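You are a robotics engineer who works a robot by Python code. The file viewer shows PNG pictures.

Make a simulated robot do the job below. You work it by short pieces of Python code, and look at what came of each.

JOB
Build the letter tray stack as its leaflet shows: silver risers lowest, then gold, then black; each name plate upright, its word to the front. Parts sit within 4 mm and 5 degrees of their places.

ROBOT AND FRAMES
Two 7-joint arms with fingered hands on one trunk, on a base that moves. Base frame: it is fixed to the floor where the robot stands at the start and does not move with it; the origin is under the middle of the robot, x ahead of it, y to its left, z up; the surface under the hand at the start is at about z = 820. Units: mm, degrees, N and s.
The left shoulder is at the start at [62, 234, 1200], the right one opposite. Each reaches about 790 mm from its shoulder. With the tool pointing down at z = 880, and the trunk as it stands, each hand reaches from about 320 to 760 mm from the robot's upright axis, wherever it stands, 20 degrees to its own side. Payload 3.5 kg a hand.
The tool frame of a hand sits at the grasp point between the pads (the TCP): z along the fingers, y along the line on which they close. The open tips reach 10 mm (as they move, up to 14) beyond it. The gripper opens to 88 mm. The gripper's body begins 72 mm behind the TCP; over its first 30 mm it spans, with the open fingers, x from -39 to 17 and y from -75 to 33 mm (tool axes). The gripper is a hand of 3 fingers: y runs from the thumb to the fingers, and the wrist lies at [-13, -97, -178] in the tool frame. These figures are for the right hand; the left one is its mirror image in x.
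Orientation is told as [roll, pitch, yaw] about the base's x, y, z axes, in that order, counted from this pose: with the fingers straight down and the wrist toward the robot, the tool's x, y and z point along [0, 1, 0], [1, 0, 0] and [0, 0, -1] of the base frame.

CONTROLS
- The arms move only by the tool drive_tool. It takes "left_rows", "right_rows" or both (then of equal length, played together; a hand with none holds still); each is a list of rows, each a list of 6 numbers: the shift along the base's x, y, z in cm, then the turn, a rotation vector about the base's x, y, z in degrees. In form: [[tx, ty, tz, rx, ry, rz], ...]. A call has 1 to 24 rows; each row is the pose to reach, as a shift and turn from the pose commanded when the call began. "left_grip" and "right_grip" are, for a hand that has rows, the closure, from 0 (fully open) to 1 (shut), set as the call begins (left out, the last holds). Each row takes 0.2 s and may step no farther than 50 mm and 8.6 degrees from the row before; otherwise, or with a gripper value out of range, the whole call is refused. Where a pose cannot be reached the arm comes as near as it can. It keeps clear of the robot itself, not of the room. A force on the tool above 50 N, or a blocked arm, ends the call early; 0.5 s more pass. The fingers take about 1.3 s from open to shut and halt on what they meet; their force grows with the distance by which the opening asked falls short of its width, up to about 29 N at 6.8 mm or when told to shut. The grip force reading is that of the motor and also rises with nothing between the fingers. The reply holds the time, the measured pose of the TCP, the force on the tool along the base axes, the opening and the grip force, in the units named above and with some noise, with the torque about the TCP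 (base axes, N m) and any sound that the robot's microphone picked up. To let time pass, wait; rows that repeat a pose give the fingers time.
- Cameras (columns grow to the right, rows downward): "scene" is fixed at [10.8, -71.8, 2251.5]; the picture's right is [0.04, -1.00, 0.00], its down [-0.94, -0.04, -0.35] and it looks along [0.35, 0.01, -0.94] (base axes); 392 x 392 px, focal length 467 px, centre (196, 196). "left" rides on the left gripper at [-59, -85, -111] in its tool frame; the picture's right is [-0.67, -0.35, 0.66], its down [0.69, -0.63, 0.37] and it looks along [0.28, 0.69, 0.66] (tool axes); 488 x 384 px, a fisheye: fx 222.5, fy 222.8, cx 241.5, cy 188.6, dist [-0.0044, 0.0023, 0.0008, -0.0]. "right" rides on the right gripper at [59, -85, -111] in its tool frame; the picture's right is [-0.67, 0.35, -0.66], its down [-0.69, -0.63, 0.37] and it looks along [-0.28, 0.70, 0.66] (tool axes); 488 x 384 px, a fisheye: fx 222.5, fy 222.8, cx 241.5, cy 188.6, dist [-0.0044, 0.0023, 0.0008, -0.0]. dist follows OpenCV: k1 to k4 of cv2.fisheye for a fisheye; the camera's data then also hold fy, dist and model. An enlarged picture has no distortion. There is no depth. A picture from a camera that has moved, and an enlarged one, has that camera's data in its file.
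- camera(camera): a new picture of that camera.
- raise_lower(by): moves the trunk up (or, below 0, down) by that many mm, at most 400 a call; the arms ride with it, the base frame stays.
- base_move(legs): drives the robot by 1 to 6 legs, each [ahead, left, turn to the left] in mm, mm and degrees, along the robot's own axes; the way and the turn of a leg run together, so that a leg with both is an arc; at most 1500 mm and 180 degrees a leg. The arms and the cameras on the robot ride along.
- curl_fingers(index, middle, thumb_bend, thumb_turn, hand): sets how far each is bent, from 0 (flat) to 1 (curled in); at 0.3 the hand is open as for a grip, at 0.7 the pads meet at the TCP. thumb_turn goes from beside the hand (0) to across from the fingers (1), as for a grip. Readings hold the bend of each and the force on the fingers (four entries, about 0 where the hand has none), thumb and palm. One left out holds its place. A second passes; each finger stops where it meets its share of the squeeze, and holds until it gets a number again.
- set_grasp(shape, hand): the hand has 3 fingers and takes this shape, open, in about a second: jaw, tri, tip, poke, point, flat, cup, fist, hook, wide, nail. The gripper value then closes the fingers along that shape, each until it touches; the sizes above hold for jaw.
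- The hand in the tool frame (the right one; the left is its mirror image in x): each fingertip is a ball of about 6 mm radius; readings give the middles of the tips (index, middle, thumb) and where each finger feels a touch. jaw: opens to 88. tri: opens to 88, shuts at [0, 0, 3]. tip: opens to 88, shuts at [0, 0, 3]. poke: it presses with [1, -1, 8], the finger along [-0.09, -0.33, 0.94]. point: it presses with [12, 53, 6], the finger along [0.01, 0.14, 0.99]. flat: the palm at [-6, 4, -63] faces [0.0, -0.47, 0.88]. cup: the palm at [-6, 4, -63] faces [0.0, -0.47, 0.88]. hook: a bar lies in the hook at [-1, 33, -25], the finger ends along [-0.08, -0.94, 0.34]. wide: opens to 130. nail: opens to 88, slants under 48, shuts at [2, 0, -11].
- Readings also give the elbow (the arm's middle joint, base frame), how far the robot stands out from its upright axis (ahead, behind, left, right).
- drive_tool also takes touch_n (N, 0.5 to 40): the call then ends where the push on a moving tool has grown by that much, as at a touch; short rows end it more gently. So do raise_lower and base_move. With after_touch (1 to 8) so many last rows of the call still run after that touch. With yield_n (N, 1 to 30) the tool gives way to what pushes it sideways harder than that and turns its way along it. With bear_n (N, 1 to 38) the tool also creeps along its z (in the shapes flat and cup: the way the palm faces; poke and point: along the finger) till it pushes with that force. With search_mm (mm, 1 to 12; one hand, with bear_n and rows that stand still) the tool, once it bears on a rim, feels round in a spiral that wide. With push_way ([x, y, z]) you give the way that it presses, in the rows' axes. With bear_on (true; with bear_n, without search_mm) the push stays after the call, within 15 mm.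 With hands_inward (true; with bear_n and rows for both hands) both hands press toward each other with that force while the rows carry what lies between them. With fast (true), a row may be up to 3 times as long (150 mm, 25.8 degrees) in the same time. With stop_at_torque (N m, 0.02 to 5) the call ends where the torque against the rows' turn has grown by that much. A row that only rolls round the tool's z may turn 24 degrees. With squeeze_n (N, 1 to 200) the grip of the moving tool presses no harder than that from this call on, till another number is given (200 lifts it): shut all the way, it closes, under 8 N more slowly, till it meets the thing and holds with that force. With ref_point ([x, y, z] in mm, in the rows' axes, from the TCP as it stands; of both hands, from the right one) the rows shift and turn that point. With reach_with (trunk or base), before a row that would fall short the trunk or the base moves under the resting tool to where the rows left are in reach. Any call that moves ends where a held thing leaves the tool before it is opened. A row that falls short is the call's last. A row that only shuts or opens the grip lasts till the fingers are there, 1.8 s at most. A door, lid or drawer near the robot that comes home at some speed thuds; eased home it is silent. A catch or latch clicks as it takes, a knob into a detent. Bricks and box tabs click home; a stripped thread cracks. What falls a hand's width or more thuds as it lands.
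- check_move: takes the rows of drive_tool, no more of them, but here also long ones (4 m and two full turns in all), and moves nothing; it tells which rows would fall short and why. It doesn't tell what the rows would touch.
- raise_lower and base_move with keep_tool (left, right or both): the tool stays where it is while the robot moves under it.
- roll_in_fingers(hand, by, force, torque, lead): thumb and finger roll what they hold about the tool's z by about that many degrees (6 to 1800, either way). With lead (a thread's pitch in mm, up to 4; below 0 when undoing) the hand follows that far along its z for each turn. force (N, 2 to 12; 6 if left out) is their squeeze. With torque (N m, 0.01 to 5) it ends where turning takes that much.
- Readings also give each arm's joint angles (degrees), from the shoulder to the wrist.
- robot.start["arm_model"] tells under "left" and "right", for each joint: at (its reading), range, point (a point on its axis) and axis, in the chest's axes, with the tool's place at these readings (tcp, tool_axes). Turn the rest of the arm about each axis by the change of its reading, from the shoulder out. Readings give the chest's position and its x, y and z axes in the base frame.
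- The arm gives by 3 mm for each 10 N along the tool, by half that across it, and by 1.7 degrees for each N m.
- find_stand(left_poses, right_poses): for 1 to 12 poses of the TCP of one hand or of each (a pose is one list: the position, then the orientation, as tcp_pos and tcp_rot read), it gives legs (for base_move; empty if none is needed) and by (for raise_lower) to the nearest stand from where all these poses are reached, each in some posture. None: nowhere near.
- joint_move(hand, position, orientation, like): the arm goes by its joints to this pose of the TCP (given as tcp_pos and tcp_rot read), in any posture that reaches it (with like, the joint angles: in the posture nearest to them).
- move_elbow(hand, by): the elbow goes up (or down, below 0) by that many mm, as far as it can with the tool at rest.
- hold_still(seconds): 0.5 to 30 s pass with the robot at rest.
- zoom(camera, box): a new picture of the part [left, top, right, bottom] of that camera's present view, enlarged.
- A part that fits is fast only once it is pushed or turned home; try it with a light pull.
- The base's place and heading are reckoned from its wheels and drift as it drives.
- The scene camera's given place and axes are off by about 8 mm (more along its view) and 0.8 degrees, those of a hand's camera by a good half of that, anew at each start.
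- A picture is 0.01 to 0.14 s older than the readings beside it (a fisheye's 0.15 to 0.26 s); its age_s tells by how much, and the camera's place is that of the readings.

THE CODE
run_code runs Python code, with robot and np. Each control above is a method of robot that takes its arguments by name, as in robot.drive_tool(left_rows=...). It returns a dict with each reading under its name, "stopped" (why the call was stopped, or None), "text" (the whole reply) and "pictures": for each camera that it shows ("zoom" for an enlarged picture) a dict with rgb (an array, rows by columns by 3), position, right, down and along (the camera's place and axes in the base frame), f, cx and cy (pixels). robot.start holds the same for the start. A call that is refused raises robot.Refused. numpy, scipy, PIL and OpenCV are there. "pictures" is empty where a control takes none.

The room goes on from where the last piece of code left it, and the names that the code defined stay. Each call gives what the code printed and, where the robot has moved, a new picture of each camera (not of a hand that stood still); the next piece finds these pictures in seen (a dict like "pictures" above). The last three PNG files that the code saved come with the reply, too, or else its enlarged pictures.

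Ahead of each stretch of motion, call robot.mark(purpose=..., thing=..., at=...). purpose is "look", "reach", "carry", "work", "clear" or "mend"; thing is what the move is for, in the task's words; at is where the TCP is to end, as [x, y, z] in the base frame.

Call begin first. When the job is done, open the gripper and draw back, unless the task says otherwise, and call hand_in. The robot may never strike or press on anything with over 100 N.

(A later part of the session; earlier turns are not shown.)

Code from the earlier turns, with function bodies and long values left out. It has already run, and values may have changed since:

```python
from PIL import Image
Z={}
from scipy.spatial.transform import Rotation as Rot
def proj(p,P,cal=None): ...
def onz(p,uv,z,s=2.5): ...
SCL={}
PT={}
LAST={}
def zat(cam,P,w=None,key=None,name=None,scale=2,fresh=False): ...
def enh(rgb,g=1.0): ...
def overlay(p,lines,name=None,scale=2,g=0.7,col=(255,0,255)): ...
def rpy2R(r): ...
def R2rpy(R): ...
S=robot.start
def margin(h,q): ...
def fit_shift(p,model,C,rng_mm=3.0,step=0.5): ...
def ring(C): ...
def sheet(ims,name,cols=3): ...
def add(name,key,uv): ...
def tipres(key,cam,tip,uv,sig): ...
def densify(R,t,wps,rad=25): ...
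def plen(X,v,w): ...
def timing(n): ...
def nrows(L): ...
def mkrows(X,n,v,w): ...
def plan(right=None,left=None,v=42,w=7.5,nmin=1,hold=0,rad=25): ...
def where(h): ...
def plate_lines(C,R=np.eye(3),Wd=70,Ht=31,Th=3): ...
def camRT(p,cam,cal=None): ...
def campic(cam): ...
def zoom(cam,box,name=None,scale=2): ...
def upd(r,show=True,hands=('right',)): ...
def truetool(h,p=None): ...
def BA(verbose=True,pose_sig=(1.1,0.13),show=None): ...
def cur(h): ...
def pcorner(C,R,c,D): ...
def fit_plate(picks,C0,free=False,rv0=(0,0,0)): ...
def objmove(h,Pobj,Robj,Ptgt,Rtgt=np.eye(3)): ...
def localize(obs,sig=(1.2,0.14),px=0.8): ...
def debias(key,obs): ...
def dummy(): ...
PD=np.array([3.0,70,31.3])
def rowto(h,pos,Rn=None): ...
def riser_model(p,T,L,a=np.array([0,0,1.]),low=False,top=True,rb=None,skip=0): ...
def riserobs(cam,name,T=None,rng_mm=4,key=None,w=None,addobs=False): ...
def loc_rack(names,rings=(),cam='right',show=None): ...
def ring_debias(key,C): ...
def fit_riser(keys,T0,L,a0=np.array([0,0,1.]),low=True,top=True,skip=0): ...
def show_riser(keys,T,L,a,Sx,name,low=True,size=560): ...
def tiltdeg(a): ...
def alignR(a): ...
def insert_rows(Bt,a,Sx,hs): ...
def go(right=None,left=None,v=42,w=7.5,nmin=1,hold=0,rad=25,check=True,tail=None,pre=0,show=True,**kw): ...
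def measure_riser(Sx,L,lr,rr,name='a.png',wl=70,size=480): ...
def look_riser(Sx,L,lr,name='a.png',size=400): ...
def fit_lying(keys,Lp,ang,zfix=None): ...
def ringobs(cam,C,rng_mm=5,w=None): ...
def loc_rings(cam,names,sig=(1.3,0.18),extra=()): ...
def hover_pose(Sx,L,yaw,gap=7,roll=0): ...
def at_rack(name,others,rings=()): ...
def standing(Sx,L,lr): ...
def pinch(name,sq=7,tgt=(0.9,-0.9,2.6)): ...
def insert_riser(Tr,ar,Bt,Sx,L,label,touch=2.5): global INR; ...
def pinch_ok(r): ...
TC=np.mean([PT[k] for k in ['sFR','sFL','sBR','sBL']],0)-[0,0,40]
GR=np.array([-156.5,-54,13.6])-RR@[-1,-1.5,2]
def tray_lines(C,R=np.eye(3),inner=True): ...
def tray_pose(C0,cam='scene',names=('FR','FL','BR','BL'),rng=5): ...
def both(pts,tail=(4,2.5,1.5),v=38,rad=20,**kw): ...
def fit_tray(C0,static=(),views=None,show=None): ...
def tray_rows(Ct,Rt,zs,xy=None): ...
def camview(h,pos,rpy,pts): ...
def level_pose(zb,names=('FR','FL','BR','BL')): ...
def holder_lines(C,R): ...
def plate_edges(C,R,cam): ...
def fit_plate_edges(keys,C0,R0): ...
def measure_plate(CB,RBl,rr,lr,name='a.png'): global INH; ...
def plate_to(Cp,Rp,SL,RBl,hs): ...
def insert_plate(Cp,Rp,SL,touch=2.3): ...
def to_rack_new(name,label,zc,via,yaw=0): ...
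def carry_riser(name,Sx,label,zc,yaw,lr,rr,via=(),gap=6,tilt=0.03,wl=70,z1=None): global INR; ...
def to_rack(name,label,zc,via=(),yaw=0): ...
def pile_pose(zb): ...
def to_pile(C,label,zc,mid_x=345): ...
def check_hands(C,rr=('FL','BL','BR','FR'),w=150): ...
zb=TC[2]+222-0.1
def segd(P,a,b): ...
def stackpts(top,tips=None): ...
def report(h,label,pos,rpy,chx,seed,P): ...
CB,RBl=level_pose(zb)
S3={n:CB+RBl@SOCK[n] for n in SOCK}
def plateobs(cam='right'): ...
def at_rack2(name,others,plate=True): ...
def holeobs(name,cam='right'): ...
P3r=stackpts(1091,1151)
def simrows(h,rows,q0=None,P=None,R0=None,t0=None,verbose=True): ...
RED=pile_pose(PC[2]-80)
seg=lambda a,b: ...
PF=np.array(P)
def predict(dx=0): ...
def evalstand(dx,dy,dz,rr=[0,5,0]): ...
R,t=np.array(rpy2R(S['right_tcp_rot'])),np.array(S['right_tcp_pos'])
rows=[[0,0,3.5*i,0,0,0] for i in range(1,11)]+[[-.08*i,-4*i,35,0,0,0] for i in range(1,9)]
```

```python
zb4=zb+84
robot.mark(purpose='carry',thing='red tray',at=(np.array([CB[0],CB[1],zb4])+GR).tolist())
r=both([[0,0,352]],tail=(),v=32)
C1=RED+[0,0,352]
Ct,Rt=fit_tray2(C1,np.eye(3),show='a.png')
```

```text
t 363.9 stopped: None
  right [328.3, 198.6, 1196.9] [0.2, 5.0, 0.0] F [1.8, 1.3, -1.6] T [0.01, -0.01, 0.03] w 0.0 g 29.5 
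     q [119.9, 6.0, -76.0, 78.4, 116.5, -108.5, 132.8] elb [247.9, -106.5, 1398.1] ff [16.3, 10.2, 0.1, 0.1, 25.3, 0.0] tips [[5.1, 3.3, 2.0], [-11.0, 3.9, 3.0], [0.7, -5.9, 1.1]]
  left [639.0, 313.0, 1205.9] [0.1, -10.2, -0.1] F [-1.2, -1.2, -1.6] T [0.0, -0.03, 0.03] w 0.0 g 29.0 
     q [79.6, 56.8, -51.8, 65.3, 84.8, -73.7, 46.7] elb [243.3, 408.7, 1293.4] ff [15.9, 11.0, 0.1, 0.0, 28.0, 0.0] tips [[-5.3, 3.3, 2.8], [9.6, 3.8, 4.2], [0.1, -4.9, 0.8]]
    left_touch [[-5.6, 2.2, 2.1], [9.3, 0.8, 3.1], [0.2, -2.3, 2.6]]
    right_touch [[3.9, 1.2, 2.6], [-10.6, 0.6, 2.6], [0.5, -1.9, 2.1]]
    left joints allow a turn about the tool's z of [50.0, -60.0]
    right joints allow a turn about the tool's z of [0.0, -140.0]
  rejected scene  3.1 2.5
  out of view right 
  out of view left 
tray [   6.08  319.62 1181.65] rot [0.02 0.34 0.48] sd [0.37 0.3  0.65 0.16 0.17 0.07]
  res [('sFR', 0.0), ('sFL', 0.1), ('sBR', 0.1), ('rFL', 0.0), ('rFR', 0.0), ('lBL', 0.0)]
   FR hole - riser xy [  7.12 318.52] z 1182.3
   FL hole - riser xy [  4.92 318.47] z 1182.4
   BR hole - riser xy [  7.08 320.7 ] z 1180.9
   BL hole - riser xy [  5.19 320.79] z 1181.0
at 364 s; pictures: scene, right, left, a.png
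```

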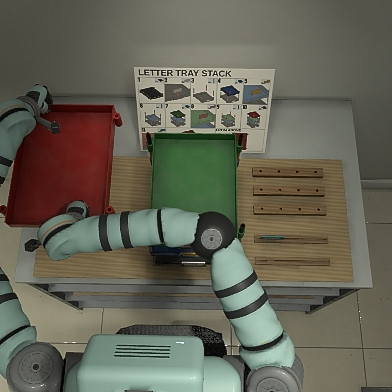

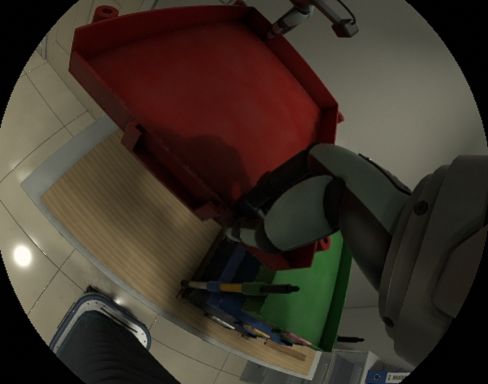

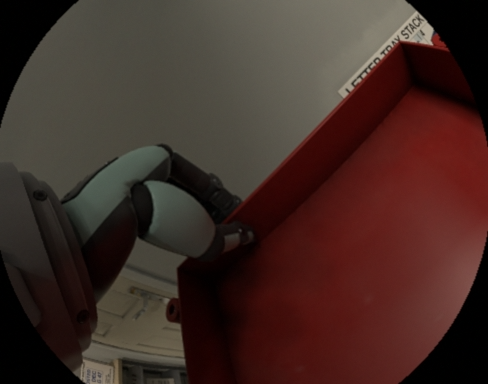

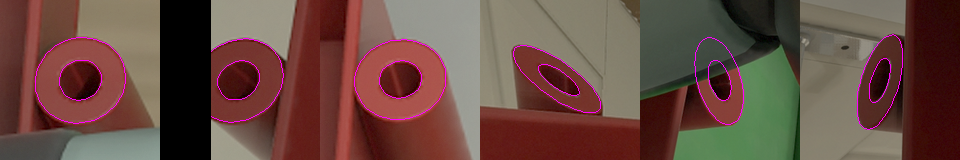

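```python
CB3,_=level_pose(zb) if False else (CB,None)
tips=[]
for n in ('FR','BR','BL'):
    q=zat('scene',S3[n]+[0,0,40],w=34,key='g4'); Tn,x=fit_shift(q,lambda C:riser_model(q,C,44),S3[n]+[0,0,60],3); d=onz(q,proj(q,Tn),S3[n][2]+60,1)-S3[n]; print(n,d); tips.append(d[:2])
XY=CB[:2]+np.clip(np.mean(tips,0),-0.7,0.7); print(XY-TC[:2])
D=XY-Ct[:2]; dz=1164.5-Ct[2]
r=both([[D[0],D[1],0],[D[0],D[1],dz]],rad=10,v=30)
C1=np.array([XY[0],XY[1],1164.5])
Ct,Rt=fit_tray2(C1,np.eye(3),show='a.png')
```

```text
FR [-0.02 -0.11 60.  ]
BR [ 0.07 -0.38 60.  ]
BL [-0.48 -0.29 60.  ]
[-1.23 -0.03]
t 367.9 stopped: None
  right [320.6, -124.0, 1181.0] [0.3, 4.9, -0.1] F [3.4, 1.3, -2.3] T [0.02, -0.03, 0.01] w 0.0 g 29.3 
     q [99.2, 66.8, -70.5, 136.7, 112.3, -105.4, 126.5] elb [210.4, -424.5, 1377.7] ff [17.2, 10.6, 0.1, 0.0, 25.0, 0.1] tips [[5.0, 4.4, 2.5], [-10.7, 4.1, 2.0], [0.7, -5.3, 2.4]]
  left [632.9, -9.5, 1189.7] [0.1, -10.3, -0.1] F [-2.1, -2.4, -2.8] T [-0.03, 0.01, 0.0] w 0.0 g 28.5 
     q [95.6, 18.0, -62.4, 49.3, 72.3, -82.6, 77.2] elb [297.9, 201.8, 1304.0] ff [15.3, 11.2, 0.1, 0.0, 29.3, 0.1] tips [[-4.2, 3.4, 3.2], [9.6, 3.0, 2.4], [-0.5, -4.7, 1.6]]
    left_touch [[-5.7, 0.2, 2.3], [8.8, 1.7, 3.3], [-0.2, -1.7, 1.7]]
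    right_touch [[5.3, 1.1, 3.0], [-10.4, 0.9, 3.0], [0.3, -1.6, 2.3]]
    left joints allow a turn about the tool's z of [60.0, -30.0]
    right joints allow a turn about the tool's z of [80.0, -120.0]
  rejected scene  4.7 3.4
  out of view right 
  out of view left 
tray [  -1.12   -2.79 1164.16] rot [0.53 0.43 0.22] sd [0.39 0.18 0.71 0.18 0.18 0.06]
  res [('sFR', 0.1), ('sFL', 0.2), ('sBR', 0.0), ('rFL', 0.0), ('rFR', 0.0), ('lBL', 0.0)]
   FR hole - riser xy [-0.63 -3.34] z 1163.9
   FL hole - riser xy [-1.72 -3.4 ] z 1166.3
   BR hole - riser xy [-0.67 -2.25] z 1162.1
   BL hole - riser xy [-1.45 -2.17] z 1164.4
at 368 s; pictures: scene, right, left, a.png
```

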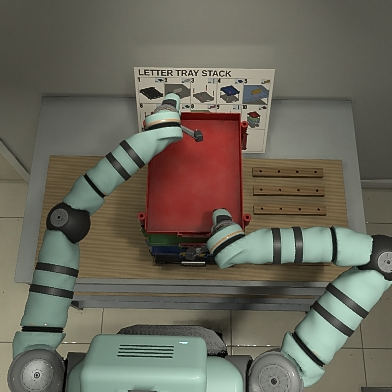

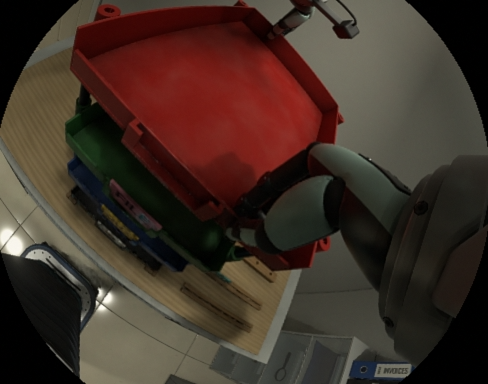

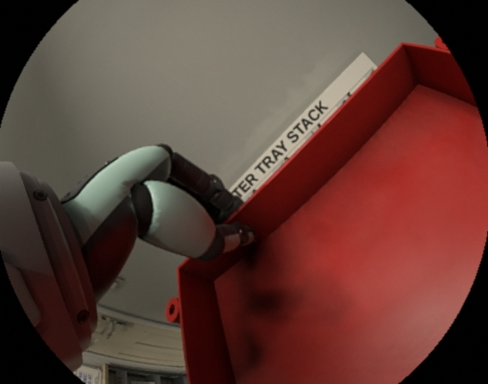

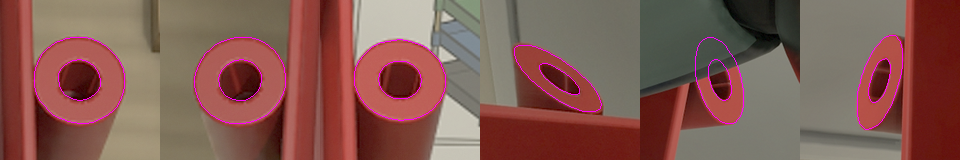

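```python
rw=tray_rows(Ct,Rt,zb4+np.array([27,23,20,18,16,14,11,7,3,0,-2,-4,-6]),XY+[0,-0.2])
print(robot.check_move(**rw)['text'][:30])
r=upd(robot.drive_tool(**rw,touch_n=5),hands=('right','left'))
C1=np.array([XY[0],XY[1],zb4+(S['right_tcp_pos'][2]-1181+1164.2-zb4)])
Ct,Rt=fit_tray2(C1,np.eye(3),show='a.png')
```

```text
every row is in reach
left fin
t 371.0 stopped: stopped in row 13 (left hand): the force on the tool changed by as much as was asked; the commanded pose now lies on the row's line, as far along as the tool got
  right [319.3, -119.8, 1150.1] [-0.1, 5.0, -0.6] F [1.5, 0.2, -0.4] T [-0.03, -0.02, 0.01] w 0.0 g 28.6 
     q [96.2, 64.4, -73.6, 138.3, 106.4, -105.2, 130.0] elb [224.1, -417.0, 1361.4] ff [17.4, 10.8, 0.1, 0.1, 27.5, 0.0] tips [[4.9, 4.6, 3.4], [-8.1, 3.8, 1.9], [0.7, -5.3, 2.4]]
  left [632.7, -8.2, 1159.7] [-0.3, -10.7, -0.1] F [-1.2, 0.4, -0.5] T [0.04, -0.02, 0.0] w 0.0 g 28.6 
     q [92.2, 18.7, -63.4, 52.5, 69.0, -80.4, 79.5] elb [299.7, 209.4, 1284.9] ff [15.9, 12.2, 0.0, 0.0, 28.5, 0.0] tips [[-5.1, 3.5, 2.6], [9.6, 3.0, 2.4], [-0.5, -4.7, 1.6]]
    left_touch [[-4.9, 1.3, 2.1], [9.1, 1.4, 2.9], [-0.6, -2.1, 1.5]]
    right_touch [[4.4, 0.6, 3.3], [-7.8, 1.5, 1.4], [0.0, -2.4, 0.4]]
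    left joints allow a turn about the tool's z of [60.0, -30.0]
    right joints allow a turn about the tool's z of [80.0, -130.0]
    stopped in row 13 (left hand) the force on the tool changed by as much as was asked; the commanded pose now lies on the row's line, as far along as the tool got
  out of view right 
  out of view left 
tray [  -1.73    0.17 1135.04] rot [ 0.08 -0.08  0.11] sd [0.36 0.17 0.71 0.16 0.15 0.06]
  res [('sFR', 0.0), ('sFL', 0.2), ('sBR', 0.4), ('sBL', 0.4), ('rFL', 0.0), ('rFR', 0.1), ('lBL', 0.0)]
   FR hole - riser xy [-1.47 -0.15] z 1134.7
   FL hole - riser xy [-2.1  -0.19] z 1135.1
   BR hole - riser xy [-1.5   0.46] z 1135.0
   BL hole - riser xy [-1.82  0.56] z 1135.4
at 371 s; pictures: scene, right, left, a.png
```

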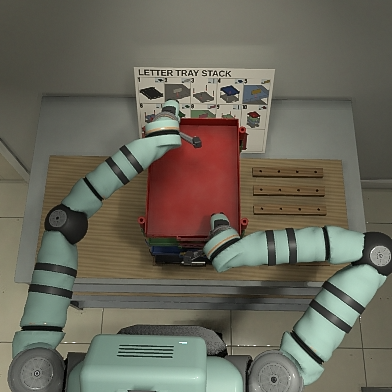

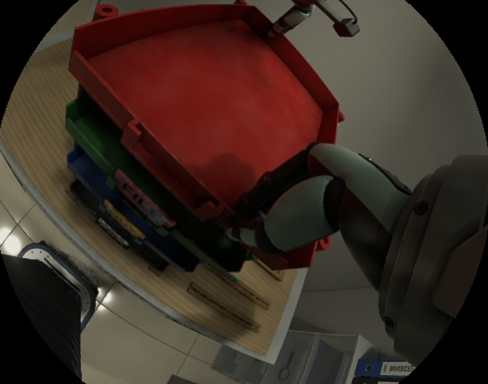

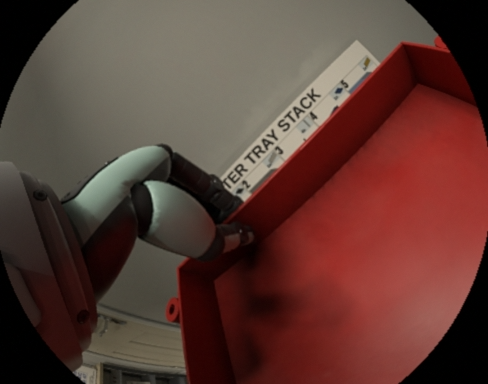

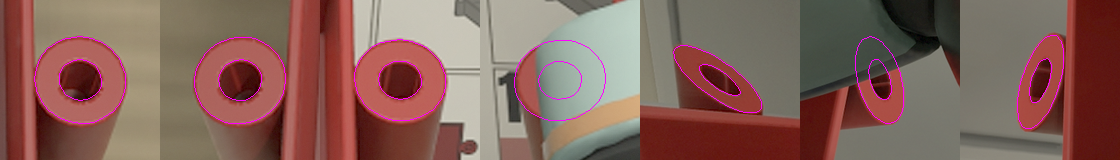

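```python
Pm=(PT['tealL']+PT['tealR'])/2
RP_=rpy2R([0,-7,-2]); TG=np.array([-1,0.5,2.]); gp=Pm+[0,0,-4.8]-RP_@TG
R_,t_=cur('right'); Rl,tl=cur('left')
wr=[(t_+[2,0,74],None,20),([395,-270,1225],[0,-3,-2],55),([403,-325,1120],RP_,50),(gp+[0,0,80],RP_,30),(gp+[0,0,14],RP_)]
wl=[(tl+[0,0,58],None,20),([600,120,1282],[0,-18,-35],60),([560,265,1315],[0,-25,-62])]
rows=plan(wr,wl,44,7.5)
for d in (7,4.5,2.5):
    x=list(rows['right_rows'][-1]); x[2]-=d/10; rows['right_rows'].append(x); rows['left_rows'].append(rows['left_rows'][-1])
for k in rows: rows[k]=[[0,0,0.05,0,0,0],[0,0,0.15,0,0,0]]+rows[k]
c=robot.check_move(**rows)['text']; print(len(rows['right_rows']),c)
ch=(np.array(S['chest axes']).T,np.array(S['chest position']))
simrows('right',rows['right_rows'],None,stackpts(1175)); dummy()
```

```text
20 every row is in reach
left fingertips at the last pose, as now bent (base frame): [[559.0, 260.0, 1313.0], [571.0, 266.0, 1313.0], [559.0, 270.0, 1310.0]]
right fingertips at the last pose, as now bent (base frame): [[407.0, -299.0, 856.0], [406.0, -312.0, 857.0], [398.0, -304.0, 856.0]]
[ 317. -120. 1152.] elb [ 226. -418. 1362.] clear 139 q [  96.   64.  -74.  138.  107. -105.  130.] 0.0
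[ 317. -120. 1153.] elb [ 225. -418. 1363.] clear 140 q [  96.   64.  -73.  138.  107. -105.  130.] 0.0
[ 318. -120. 1175.] elb [ 220. -418. 1376.] clear 159 q [  99.   66.  -72.  137.  111. -106.  128.] 0.0
[ 320. -123. 1218.] elb [ 207. -420. 1398.] clear 196 q [ 105.   68.  -70.  134.  119. -107.  125.] 0.0
[ 338. -159. 1226.] elb [ 183. -449. 1388.] clear 198 q [ 101.   75.  -67.  133.  117. -106.  116.] 0.0
[ 357. -198. 1226.] elb [ 157. -474. 1375.] clear 195 q [  95.   81.  -64.  132.  112. -102.  107.] 0.0
[ 376. -237. 1225.] elb [ 131. -493. 1365.] clear 198 q [ 89.  87. -61. 130. 107. -96.  97.] 0.0
[ 390. -273. 1208.] elb [ 105. -507. 1356.] clear 192 q [ 82.  92. -60. 129. 100. -87.  89.] 0.0
[ 396. -298. 1174.] elb [  87. -516. 1347.] clear 178 q [ 75.  96. -62. 130.  90. -77.  85.] 0.0
[ 399. -315. 1134.] elb [  77. -521. 1338.] clear 165 q [ 68.  97. -64. 131.  79. -68.  85.] 0.0
[ 400. -321. 1092.] elb [  81. -523. 1323.] clear 153 q [ 62.  96. -66. 130.  67. -63.  88.] 0.0
[ 400. -317. 1049.] elb [  92. -523. 1301.] clear 144 q [ 57.  92. -68. 129.  57. -62.  93.] 0.0
[ 400. -313. 1006.] elb [ 103. -520. 1275.] clear 139 q [ 52.  87. -70. 127.  48. -61.  97.] 0.0
[ 400. -308.  963.] elb [ 112. -516. 1246.] clear 135 q [ 48.  82. -71. 124.  40. -61. 100.] 0.0
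[ 400. -306.  920.] elb [ 118. -510. 1216.] clear 136 q [ 43.  77. -72. 119.  32. -59. 102.] 0.0
[ 400. -306.  890.] elb [ 120. -505. 1196.] clear 139 q [ 41.  73. -73. 115.  27. -57. 103.] 0.0
[ 400. -306.  874.] elb [ 121. -501. 1186.] clear 141 q [ 40.  72. -73. 113.  25. -56. 104.] 0.0
[ 400. -306.  867.] elb [ 121. -500. 1181.] clear 142 q [ 39.  71. -74. 112.  24. -56. 104.] 0.0
[ 400. -306.  863.] elb [ 121. -499. 1178.] clear 143 q [ 39.  70. -74. 111.  23. -55. 104.] 0.0
[ 400. -306.  860.] elb [ 121. -498. 1176.] clear 144 q [ 38.  70. -74. 110.  22. -55. 104.] 0.0
at 371 s; pictures: scene, _.png
```

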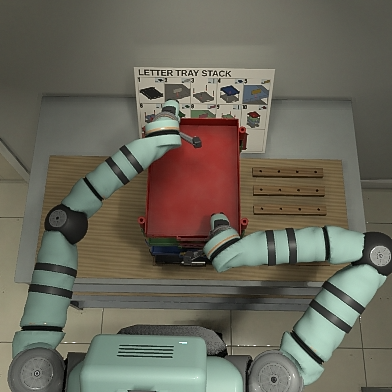

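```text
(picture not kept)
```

```python
robot.mark(purpose='reach',thing='teal POST name plate',at=gp.tolist())
r=upd(robot.drive_tool(**rows,right_grip=0.68,left_grip=0.62),hands=('right','left'))
def loc_holes(names,extra=()):
    ob=list(extra); ims=[]
    for n in names:
        o,im=holeobs(n); ob.append(o); ims.append(im.resize((200,200)))
    localize(ob,sig=(1.4,0.18)); R,t=cur('right'); print('tool',t,R2rpy(R)); return R,t,ims
R,t,ims=loc_holes(['t20','t10','t00'],[plateobs()])
print('plate in tool',(Pm+[0,0,-4.8]-t)@R)
sheet(ims,'b.png',4)
q=zat('right',Pm-[0,0,5],w=140,key='p1'); overlay(q,plate_lines(Pm),'a.png',1.4,g=0.6)
CB4,RB4=level_pose(zb4)
```

```text
t 377.3 stopped: None
  right [401.5, -304.1, 858.6] [-0.2, -7.3, -1.8] F [-0.6, 0.1, -0.7] T [0.0, -0.02, -0.02] w 27.0 g 0.1 
     q [38.0, 69.9, -73.1, 110.5, 22.2, -55.1, 103.9] elb [117.5, -496.1, 1172.7] ff [0.1, 0.0, 0.0, 0.0, 0.0, 0.0] tips [[4.5, 20.3, 4.0], [-10.1, 20.2, 3.0], [0.0, -21.4, 2.5]]
  left [562.5, 267.3, 1313.5] [-0.3, -25.2, -62.1] F [-0.4, -0.5, -1.3] T [0.01, -0.02, -0.02] w 32.6 g 0.0 
     q [78.3, 54.6, -23.8, 52.0, 139.1, -99.1, -15.8] elb [247.1, 409.9, 1291.6] ff [0.0, 0.1, 0.0, 0.1, 0.1, 0.0] tips [[-5.1, 23.0, 4.1], [10.1, 21.6, 3.3], [0.5, -23.1, 2.0]]
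    left joints allow a turn about the tool's z of [20.0, -170.0]
    right joints allow a turn about the tool's z of [130.0, -310.0]
stop ('right', 119) [-0.66 -0.68  0.2  -0.01  0.06  0.08] res [-0.1 -0.1 -0.2  0.1  0.2 -0.1  0.1  0.1]
tool [ 402.36 -304.17  857.29] [-0.12 -7.33 -1.86]
plate in tool [-2.81  1.1   1.47]
level ['FR', 'FL', 'BR', 'BL'] [-1.83  0.  ] yaw 0.06 res [[0.0, 0.0], [-0.0, 0.1], [0.1, -0.1], [-0.1, -0.0]]
at 377 s; pictures: scene, right, left, b.png, a.png
```

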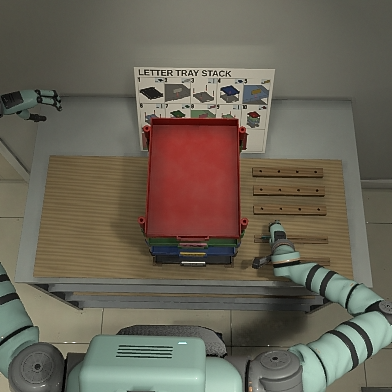

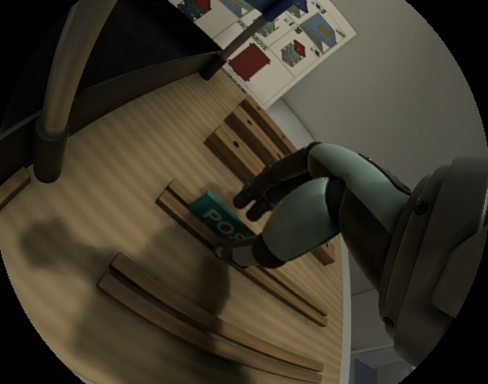

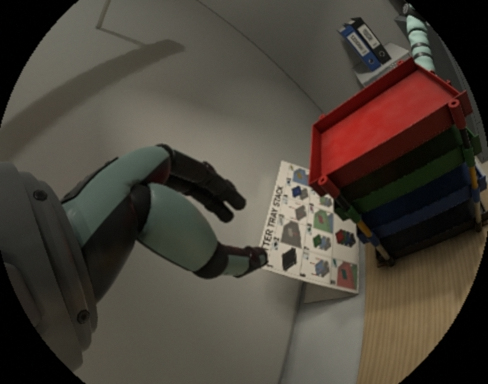

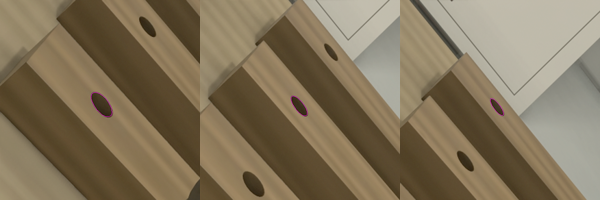

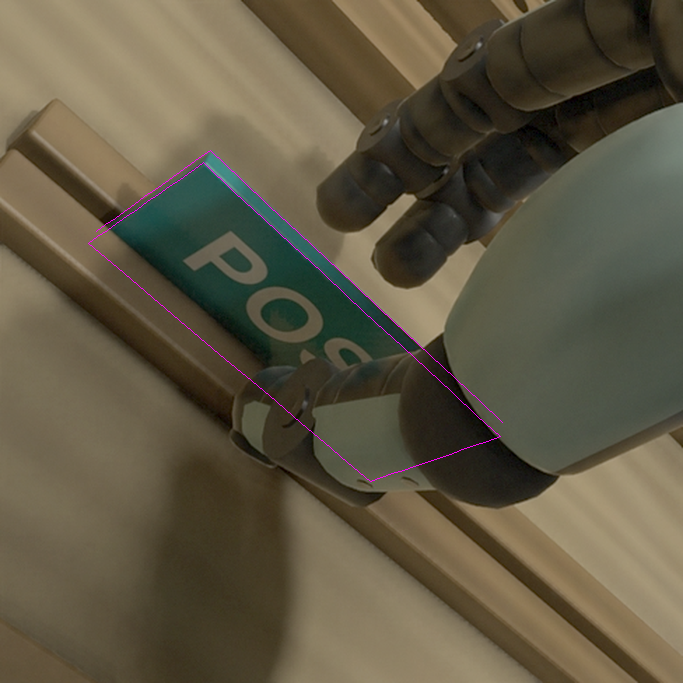

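```python
R,t=cur('right'); e=(Pm+[0,0,-4.8]-t)@R-TG; d=R@e/10
r=upd(robot.drive_tool(right_rows=[list(d)+[0,0,0]]*9,right_grip=1.0,squeeze_n=200))
R,t,ims=loc_holes(['t20','t10','t00'])
zat('right',Pm-[0,0,5],w=125,key='pa'); zat('scene',Pm-[0,0,10],w=44,key='pb')
res=[fit_plate_edges(['pa','pb'],Pm+np.array(dp),Rot.from_rotvec(np.radians(rv)).as_matrix()) for dp,rv in [((0.3,-0.5,1.4),(0,0,0)),((2,0,2),(0,4,0)),((1,0,3),(0,2,-2)),((-1,0,1),(0,-3,0)),((0,0,2),(2,0,2))]]
res.sort(key=lambda x:-x[2])
for Cp,Rp,sc in res: print(round(sc*1000,1),Cp-Pm,np.degrees(Rot.from_matrix(Rp).as_rotvec()))
Cp,Rp,_=res[0]
sheet([overlay(Z[k],plate_edges(Cp,Rp,Z[k]['cam']),None,620/Z[k]['rgb'].shape[0],0.65) for k in ['pa','pb']],'a.png')
```

```text
t 379.2 stopped: None
  right [402.1, -306.5, 860.9] [-0.2, -7.3, -1.9] F [-0.2, 0.2, 1.0] T [0.0, 0.0, -0.05] w 0.0 g 28.8 
     q [38.2, 70.1, -73.1, 110.4, 22.4, -54.9, 103.7] elb [119.8, -498.0, 1176.2] ff [20.5, 9.1, 0.1, 0.1, 28.5, 0.0] tips [[4.6, 2.7, 3.5], [-5.0, 4.3, 1.9], [0.3, -5.2, 2.5]]
    left_mean force [0.21, 0.22, -0.06]
    right_mean force [-0.08, -0.16, 0.1]
    right_touch [[5.1, 1.5, 2.6], [-5.2, 2.4, 1.8], [1.3, -1.5, 3.7]]
    right joints allow a turn about the tool's z of [130.0, -310.0]
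stop ('right', 120) [-1.18 -0.28 -0.47  0.06 -0.04  0.  ] res [-0.1  0.1  0.1 -0.2  0.   0.1]
tool [ 402.8  -305.25  858.8 ] [-0.13 -7.3  -1.9 ]
32.6 [-0.6   0.32  1.37] [-2.12 -6.72  0.13]
31.9 [-1.62  0.14  1.73] [-2.08 -9.51 -1.08]
28.1 [-3.73  0.97  3.47] [  1.66 -10.6    1.45]
28.1 [-3.74  0.91  3.45] [  1.75 -10.63   1.49]
27.8 [-3.93  0.75  3.95] [  1.94 -10.09   2.07]
at 379 s; pictures: scene, right, a.png
```

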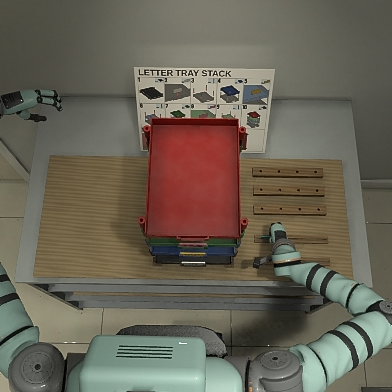

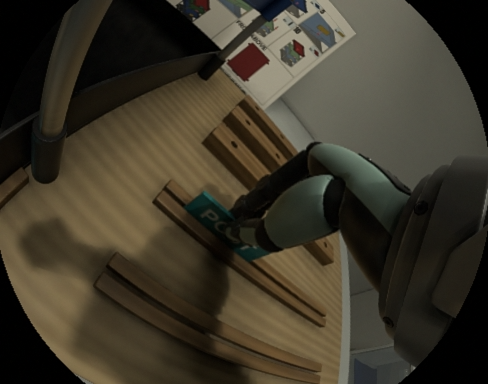

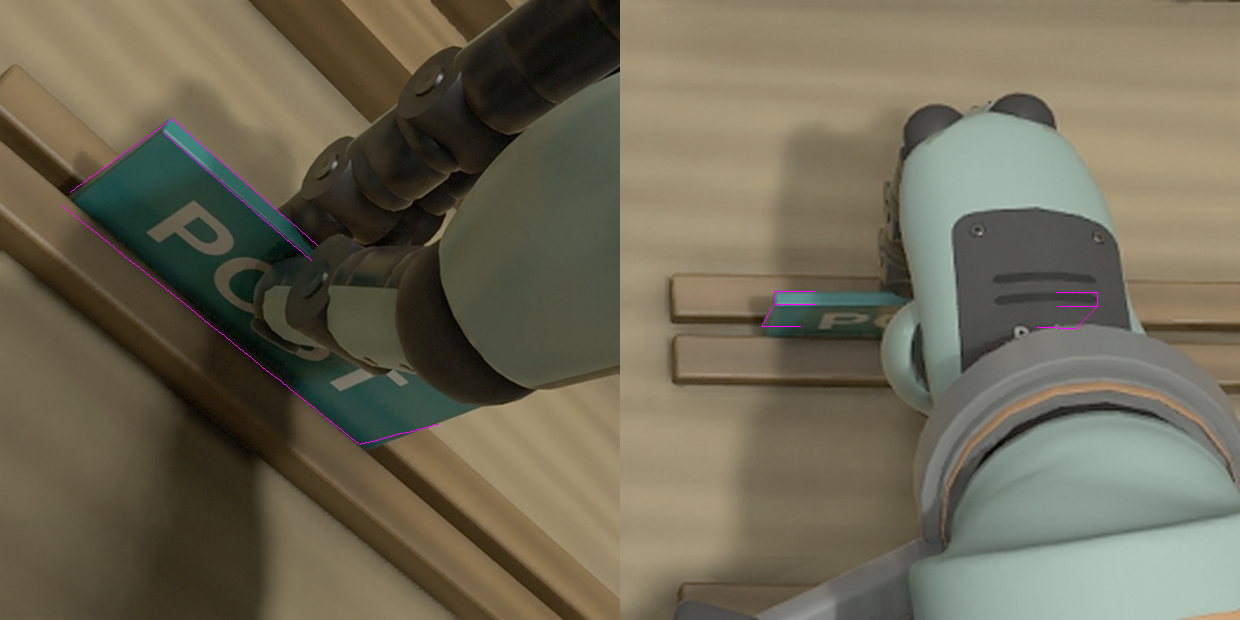

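```python
R,t=cur('right')
Cp=Pm+[-0.6,0.3,1.2]; Rp=Rot.from_rotvec(np.radians([0,-1.5,0])).as_matrix()
INH=((Cp-t)@R,R.T@Rp); SL=CB4+RB4@[-159.6,0.05,22.3]
B=pcorner(Cp,Rp,(0,0,1),PD)
tp,Rn=objmove('right',B,Rp,SL+[0,0,9],RB4); print(tp,R2rpy(Rn))
wr=[(t+[0,0,70],None,30),([402,-325,1130],[0,-6,-2],60),([398,-270,1232],[0,-5,-2],50),([340,-105,1230],[0,-5.5,-2],40),(tp+[0,0,26],Rn,12),(tp+[0,0,12],Rn)]
rows=plan(wr,None,42,7.5)
for d in (6,4,2):
    x=list(rows['right_rows'][-1]); x[2]-=d/10; rows['right_rows'].append(x)
rows['right_rows']=[[0,0,0.7,0,0,0]]+rows['right_rows']
c=robot.check_move(**rows)['text']; print(len(rows['right_rows']),c); W_=np.array(rows['right_rows'])[:,:3]*10+t; print(np.round(W_).tolist())
assert 'every row is in reach' in c and all(w[2]>1220 for w in W_ if -250<w[1]<-125)
robot.mark(purpose='carry',thing='teal POST name plate',at=(tp-[0,0,27]).tolist())
r=upd(robot.drive_tool(**rows))
Cp,Rp,SL=measure_plate(CB4,RB4,['FL','FR','BL'],['FL','BR','BL','FR'])
```

```text
[ 316.34  -61.14 1194.82] [-0.18 -5.8  -1.84]
20 every row is in reach
right fingertips at the last pose, as now bent (base frame): [[320.0, -57.0, 1192.0], [321.0, -67.0, 1194.0], [312.0, -62.0, 1193.0]]
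[[403.0, -305.0, 866.0], [403.0, -305.0, 882.0], [403.0, -306.0, 924.0], [403.0, -309.0, 965.0], [402.0, -313.0, 1007.0], [402.0, -317.0, 1049.0], [402.0, -320.0, 1091.0], [401.0, -316.0, 1132.0], [400.0, -302.0, 1172.0], [398.0, -280.0, 1207.0], [389.0, -246.0, 1229.0], [376.0, -207.0, 1231.0], [362.0, -167.0, 1231.0], [348.0, -128.0, 1230.0], [331.0, -90.0, 1227.0], [318.0, -64.0, 1220.0], [316.0, -61.0, 1207.0], [316.0, -61.0, 1201.0], [316.0, -61.0, 1197.0], [316.0, -61.0, 1195.0]]
t 384.4 stopped: None
  right [317.8, -60.3, 1195.8] [-0.3, -5.8, -1.8] F [0.4, 0.1, -0.4] T [-0.02, 0.01, 0.0] w 0.0 g 29.7 
     q [110.4, 52.5, -77.6, 136.5, 108.8, -112.7, 147.2] elb [247.5, -348.3, 1412.2] ff [0.0, 0.0, 0.0, 0.0, 0.0, 0.0] tips [[4.8, -9.6, -0.7], [-6.6, 2.9, 3.0], [-12.1, 12.1, -5.4]]
    right joints allow a turn about the tool's z of [70.0, -140.0]
    heard thud
  rejected left  8.7 5.1
  rejected left  8.6 6.7
stop ('left', 76) [-0.14  0.63 -2.35  0.01  0.11  0.08] res [ 0.4 -0.  -0.1  0.1]
stop ('right', 121) [-0.91 -0.84 -0.77  0.01  0.09 -0.05] res [-0.3  0.   0.1 -0.2  0.3  0.2]
holder debias pa [-0.39  0.1 ]
holder debias pb [-0.47  0.08]
   27.4 foot-slot [-6.83  4.36 13.55] rot [10.93 -4.42  2.48]
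   26.9 foot-slot [-4.7   7.58 11.65] rot [  9.33 -11.02   4.77]
   26.2 foot-slot [-15.3   -2.73  12.35] rot [11.67  8.19  3.91]
tool [ 317.5   -58.8  1195.05] [-0.27 -5.88 -1.87] in tool [-5.79 -9.09 -7.79]
at 393 s; pictures: scene, right, a.png
```

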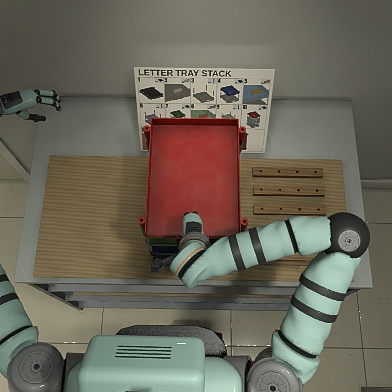

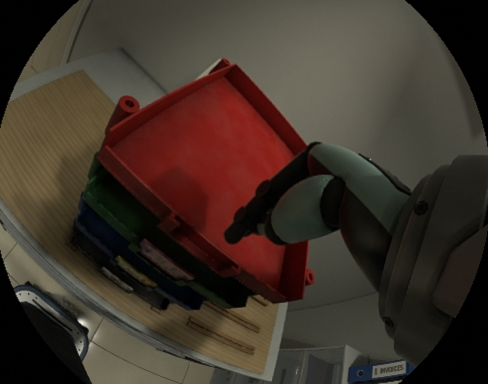

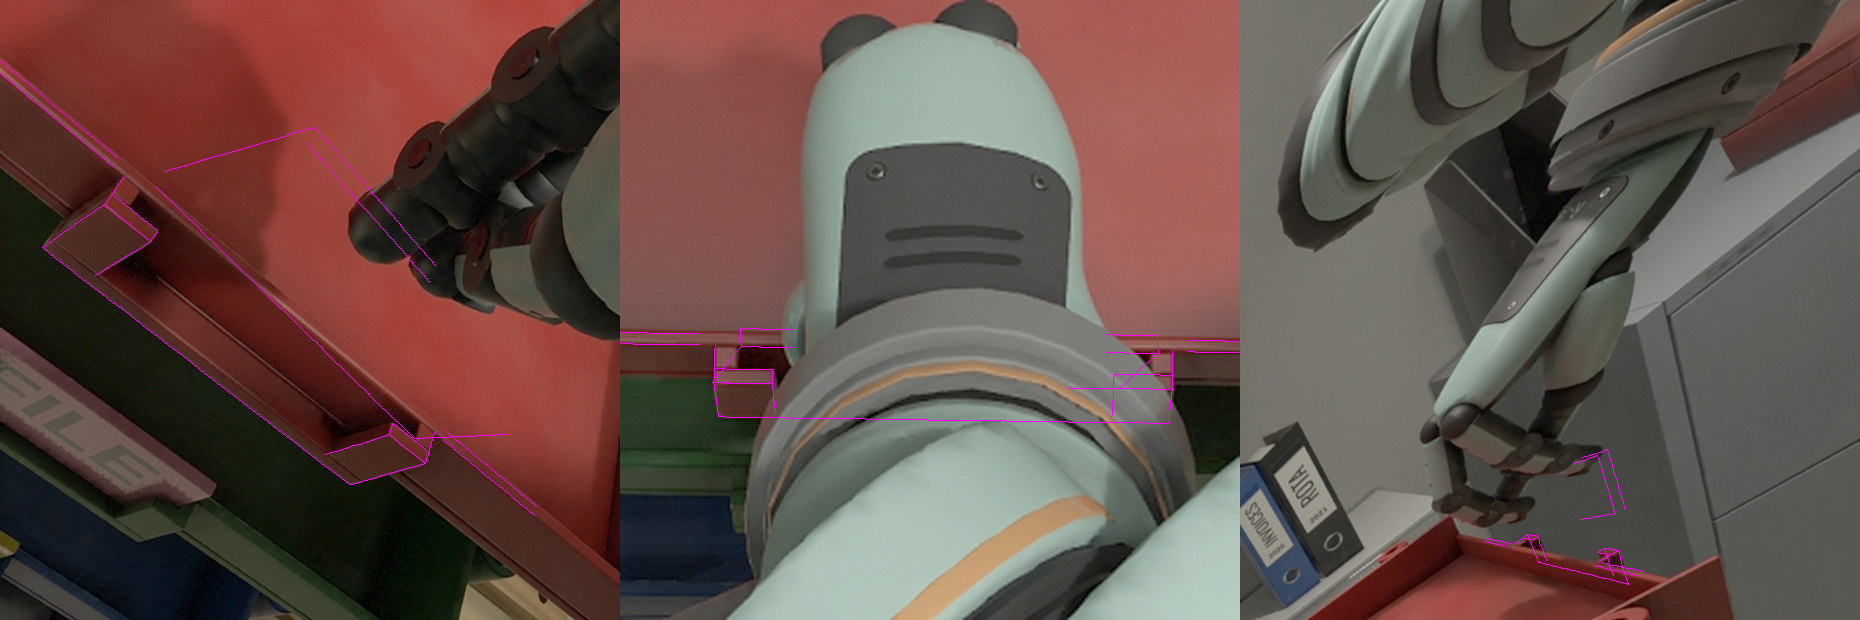

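```python
print(S['text'][-900:])
for cam in ('scene','right','left'): campic(cam)
ims=[]
for cam in ('scene','right','left'):
    rgb=LAST[cam]['rgb'].astype(float); 
    im=Image.fromarray(enh(LAST[cam]['rgb'],0.6)); im=im.resize((im.width*2,im.height*2),Image.LANCZOS); im.save(cam+'_s.png')
    r_,g_,b_=rgb[...,0],rgb[...,1],rgb[...,2]
    m=(r_<0.55*g_)&(b_>0.72*g_)&(b_<1.2*g_)&(g_>18)
    ys,xs=np.nonzero(m); print(cam,len(xs),list(zip(xs.tolist(),ys.tolist()))[:60])
```

```text
les: [78.0, 54.6, -23.7, 52.0, 139.0, -99.0, -16.0]
left_elbow: [241.9, 409.6, 1290.5]
right_tcp_pos: [317.8, -60.3, 1195.8]
right_tcp_rot: [-0.3, -5.8, -1.8]
right_contact_force: [0.4, 0.1, -0.4]
right_ft_torque: [-0.02, 0.01, 0.0]
right_gripper_width: 0.0
right_grasp_force: 29.7
right_shape: jaw
right_bend: [0.74, 0.71, 0.7, 1.0]
right_finger forces: [0.0, 0.0, 0.0, 0.0, 0.0, 0.0]
right_fingertips: [[4.8, -9.6, -0.7], [-6.6, 2.9, 3.0], [-12.1, 12.1, -5.4]]
right_joint angles: [110.4, 52.5, -77.6, 136.5, 108.8, -112.7, 147.2]
right_elbow: [247.5, -348.3, 1412.2]
right joints allow a turn about the tool's z of: [70.0, -140.0]
trunk travel left (down, up): [-336.0, 119.0]
robot x, y, heading: [-42.1, 3.3, -0.1]
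stands out: [640.0, 246.0, 490.0, 409.0]
chest position: [-59.8, 1.0, 1262.5]
chest axes: [[0.9992, -0.0005, -0.0412], [0.0005, 1.0, -0.0007], [0.0412, 0.0007, 0.9992]]
heard: thud
scene 7 [(202, 253), (21, 330), (12, 332), (18, 332), (0, 344), (171, 347), (316, 355)]
right 6 [(108, 223), (110, 225), (34, 287), (35, 288), (36, 288), (37, 289)]
left 0 []
at 395 s; pictures: scene_s.png, right_s.png, left_s.png
```

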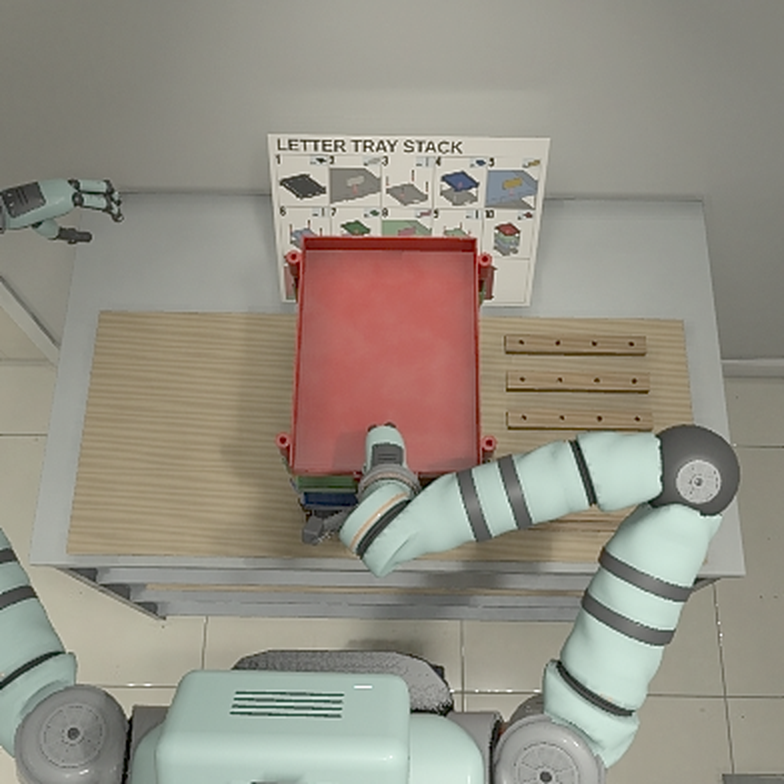

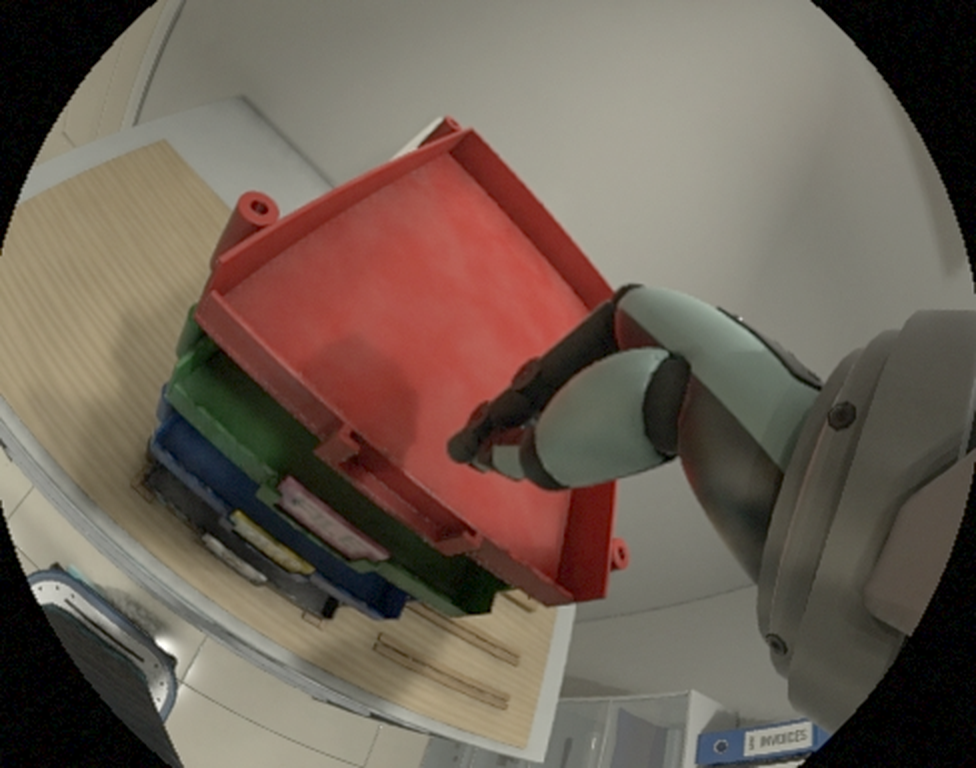

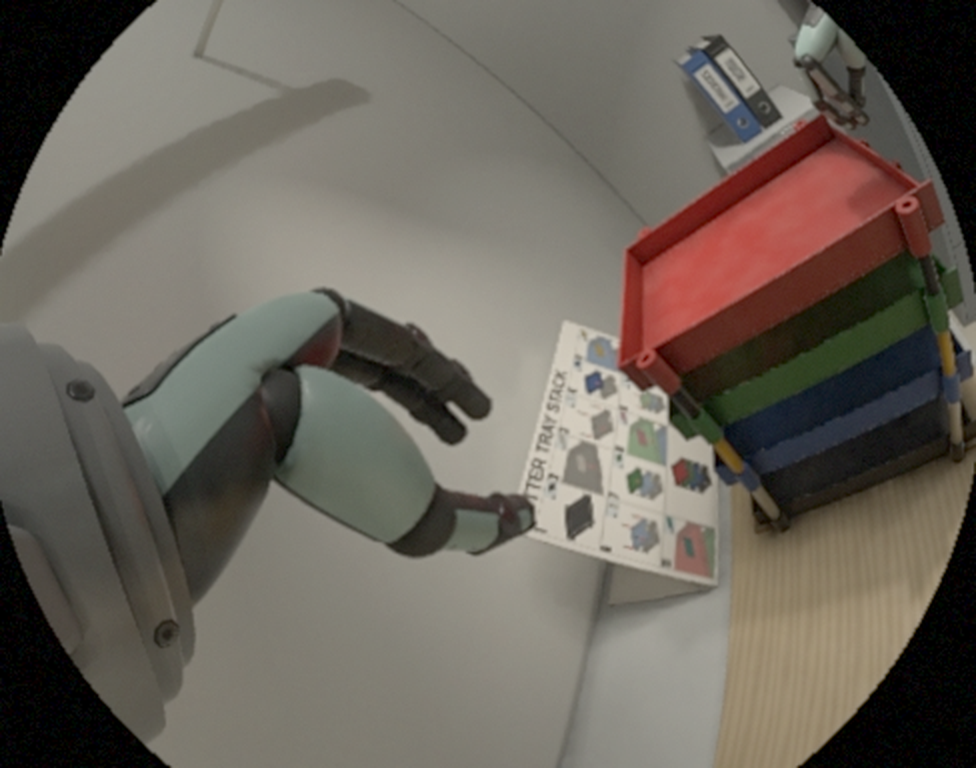

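```python
q=zoom('right',[6,258,76,328],None,1); Z['f1']=q; SCL['f1']=1; a=overlay(q,[],None,1.6,g=0.7)
q2=zoom('scene',[100,280,240,392],None,1); Z['f2']=q2; SCL['f2']=1; b=overlay(q2,[],None,781/q2['rgb'].shape[1],g=0.7)
a.save('a.png'); b.save('b.png')
rgb=q['rgb'].astype(float); r_,g_,b_=rgb[...,0],rgb[...,1],rgb[...,2]
m=(r_<0.6*g_)&(b_>0.72*g_)&(b_<1.2*g_)&(g_>18); ys,xs=np.nonzero(m); print(q['rgb'].shape,len(xs),xs.mean(),ys.mean())
for z in (0,100,200,300): print(z,onz(q,[xs.mean(),ys.mean()],z,1))
```

```text
(488, 488, 3) 46 223.2391304347826 173.17391304347825
0 [ 76.1  -57.49   0.  ]
100 [ 87.09 -52.7  100.  ]
200 [ 98.09 -47.92 200.  ]
300 [109.08 -43.13 300.  ]
at 396 s; pictures: a.png, b.png
```

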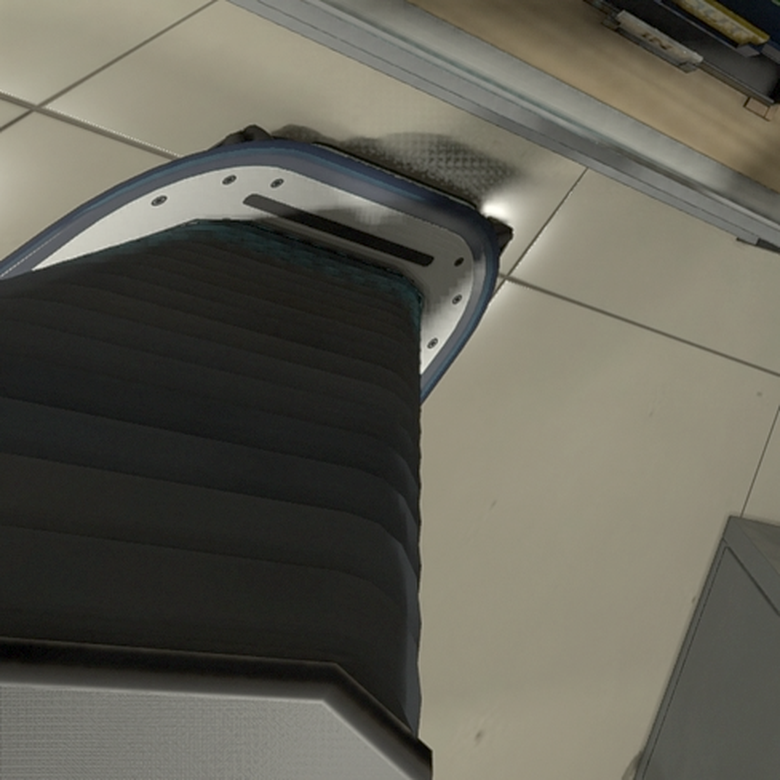

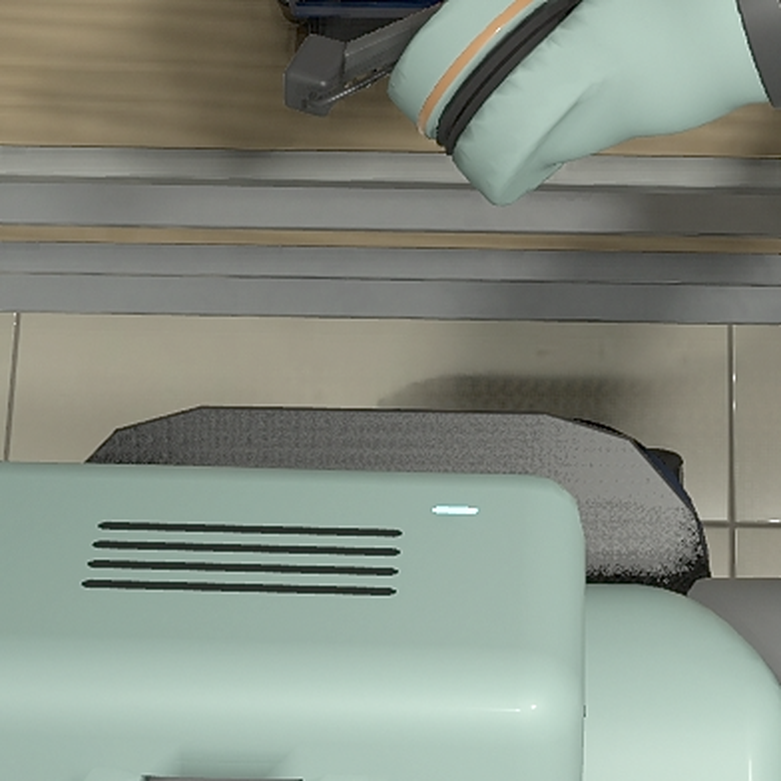

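```python
ims=[]
for box in ([60,170,170,280],[110,220,220,330],[170,260,290,380],[60,274,170,384]):
    q=zoom('right',box,None,1); ims.append(overlay(q,[],None,1.3,g=0.45))
sheet(ims,'a.png',2)
ims=[]
for box in ([330,130,450,250],[368,100,488,220],[350,180,488,318]):
    q=zoom('left',box,None,1); ims.append(overlay(q,[],None,1.3,g=0.45))
sheet(ims,'b.png',3)
q=zoom('scene',[200,190,380,320],None,1); overlay(q,[],'c.png',2.5,g=0.7)
```

```text
at 396 s; pictures: a.png, b.png, c.png
```

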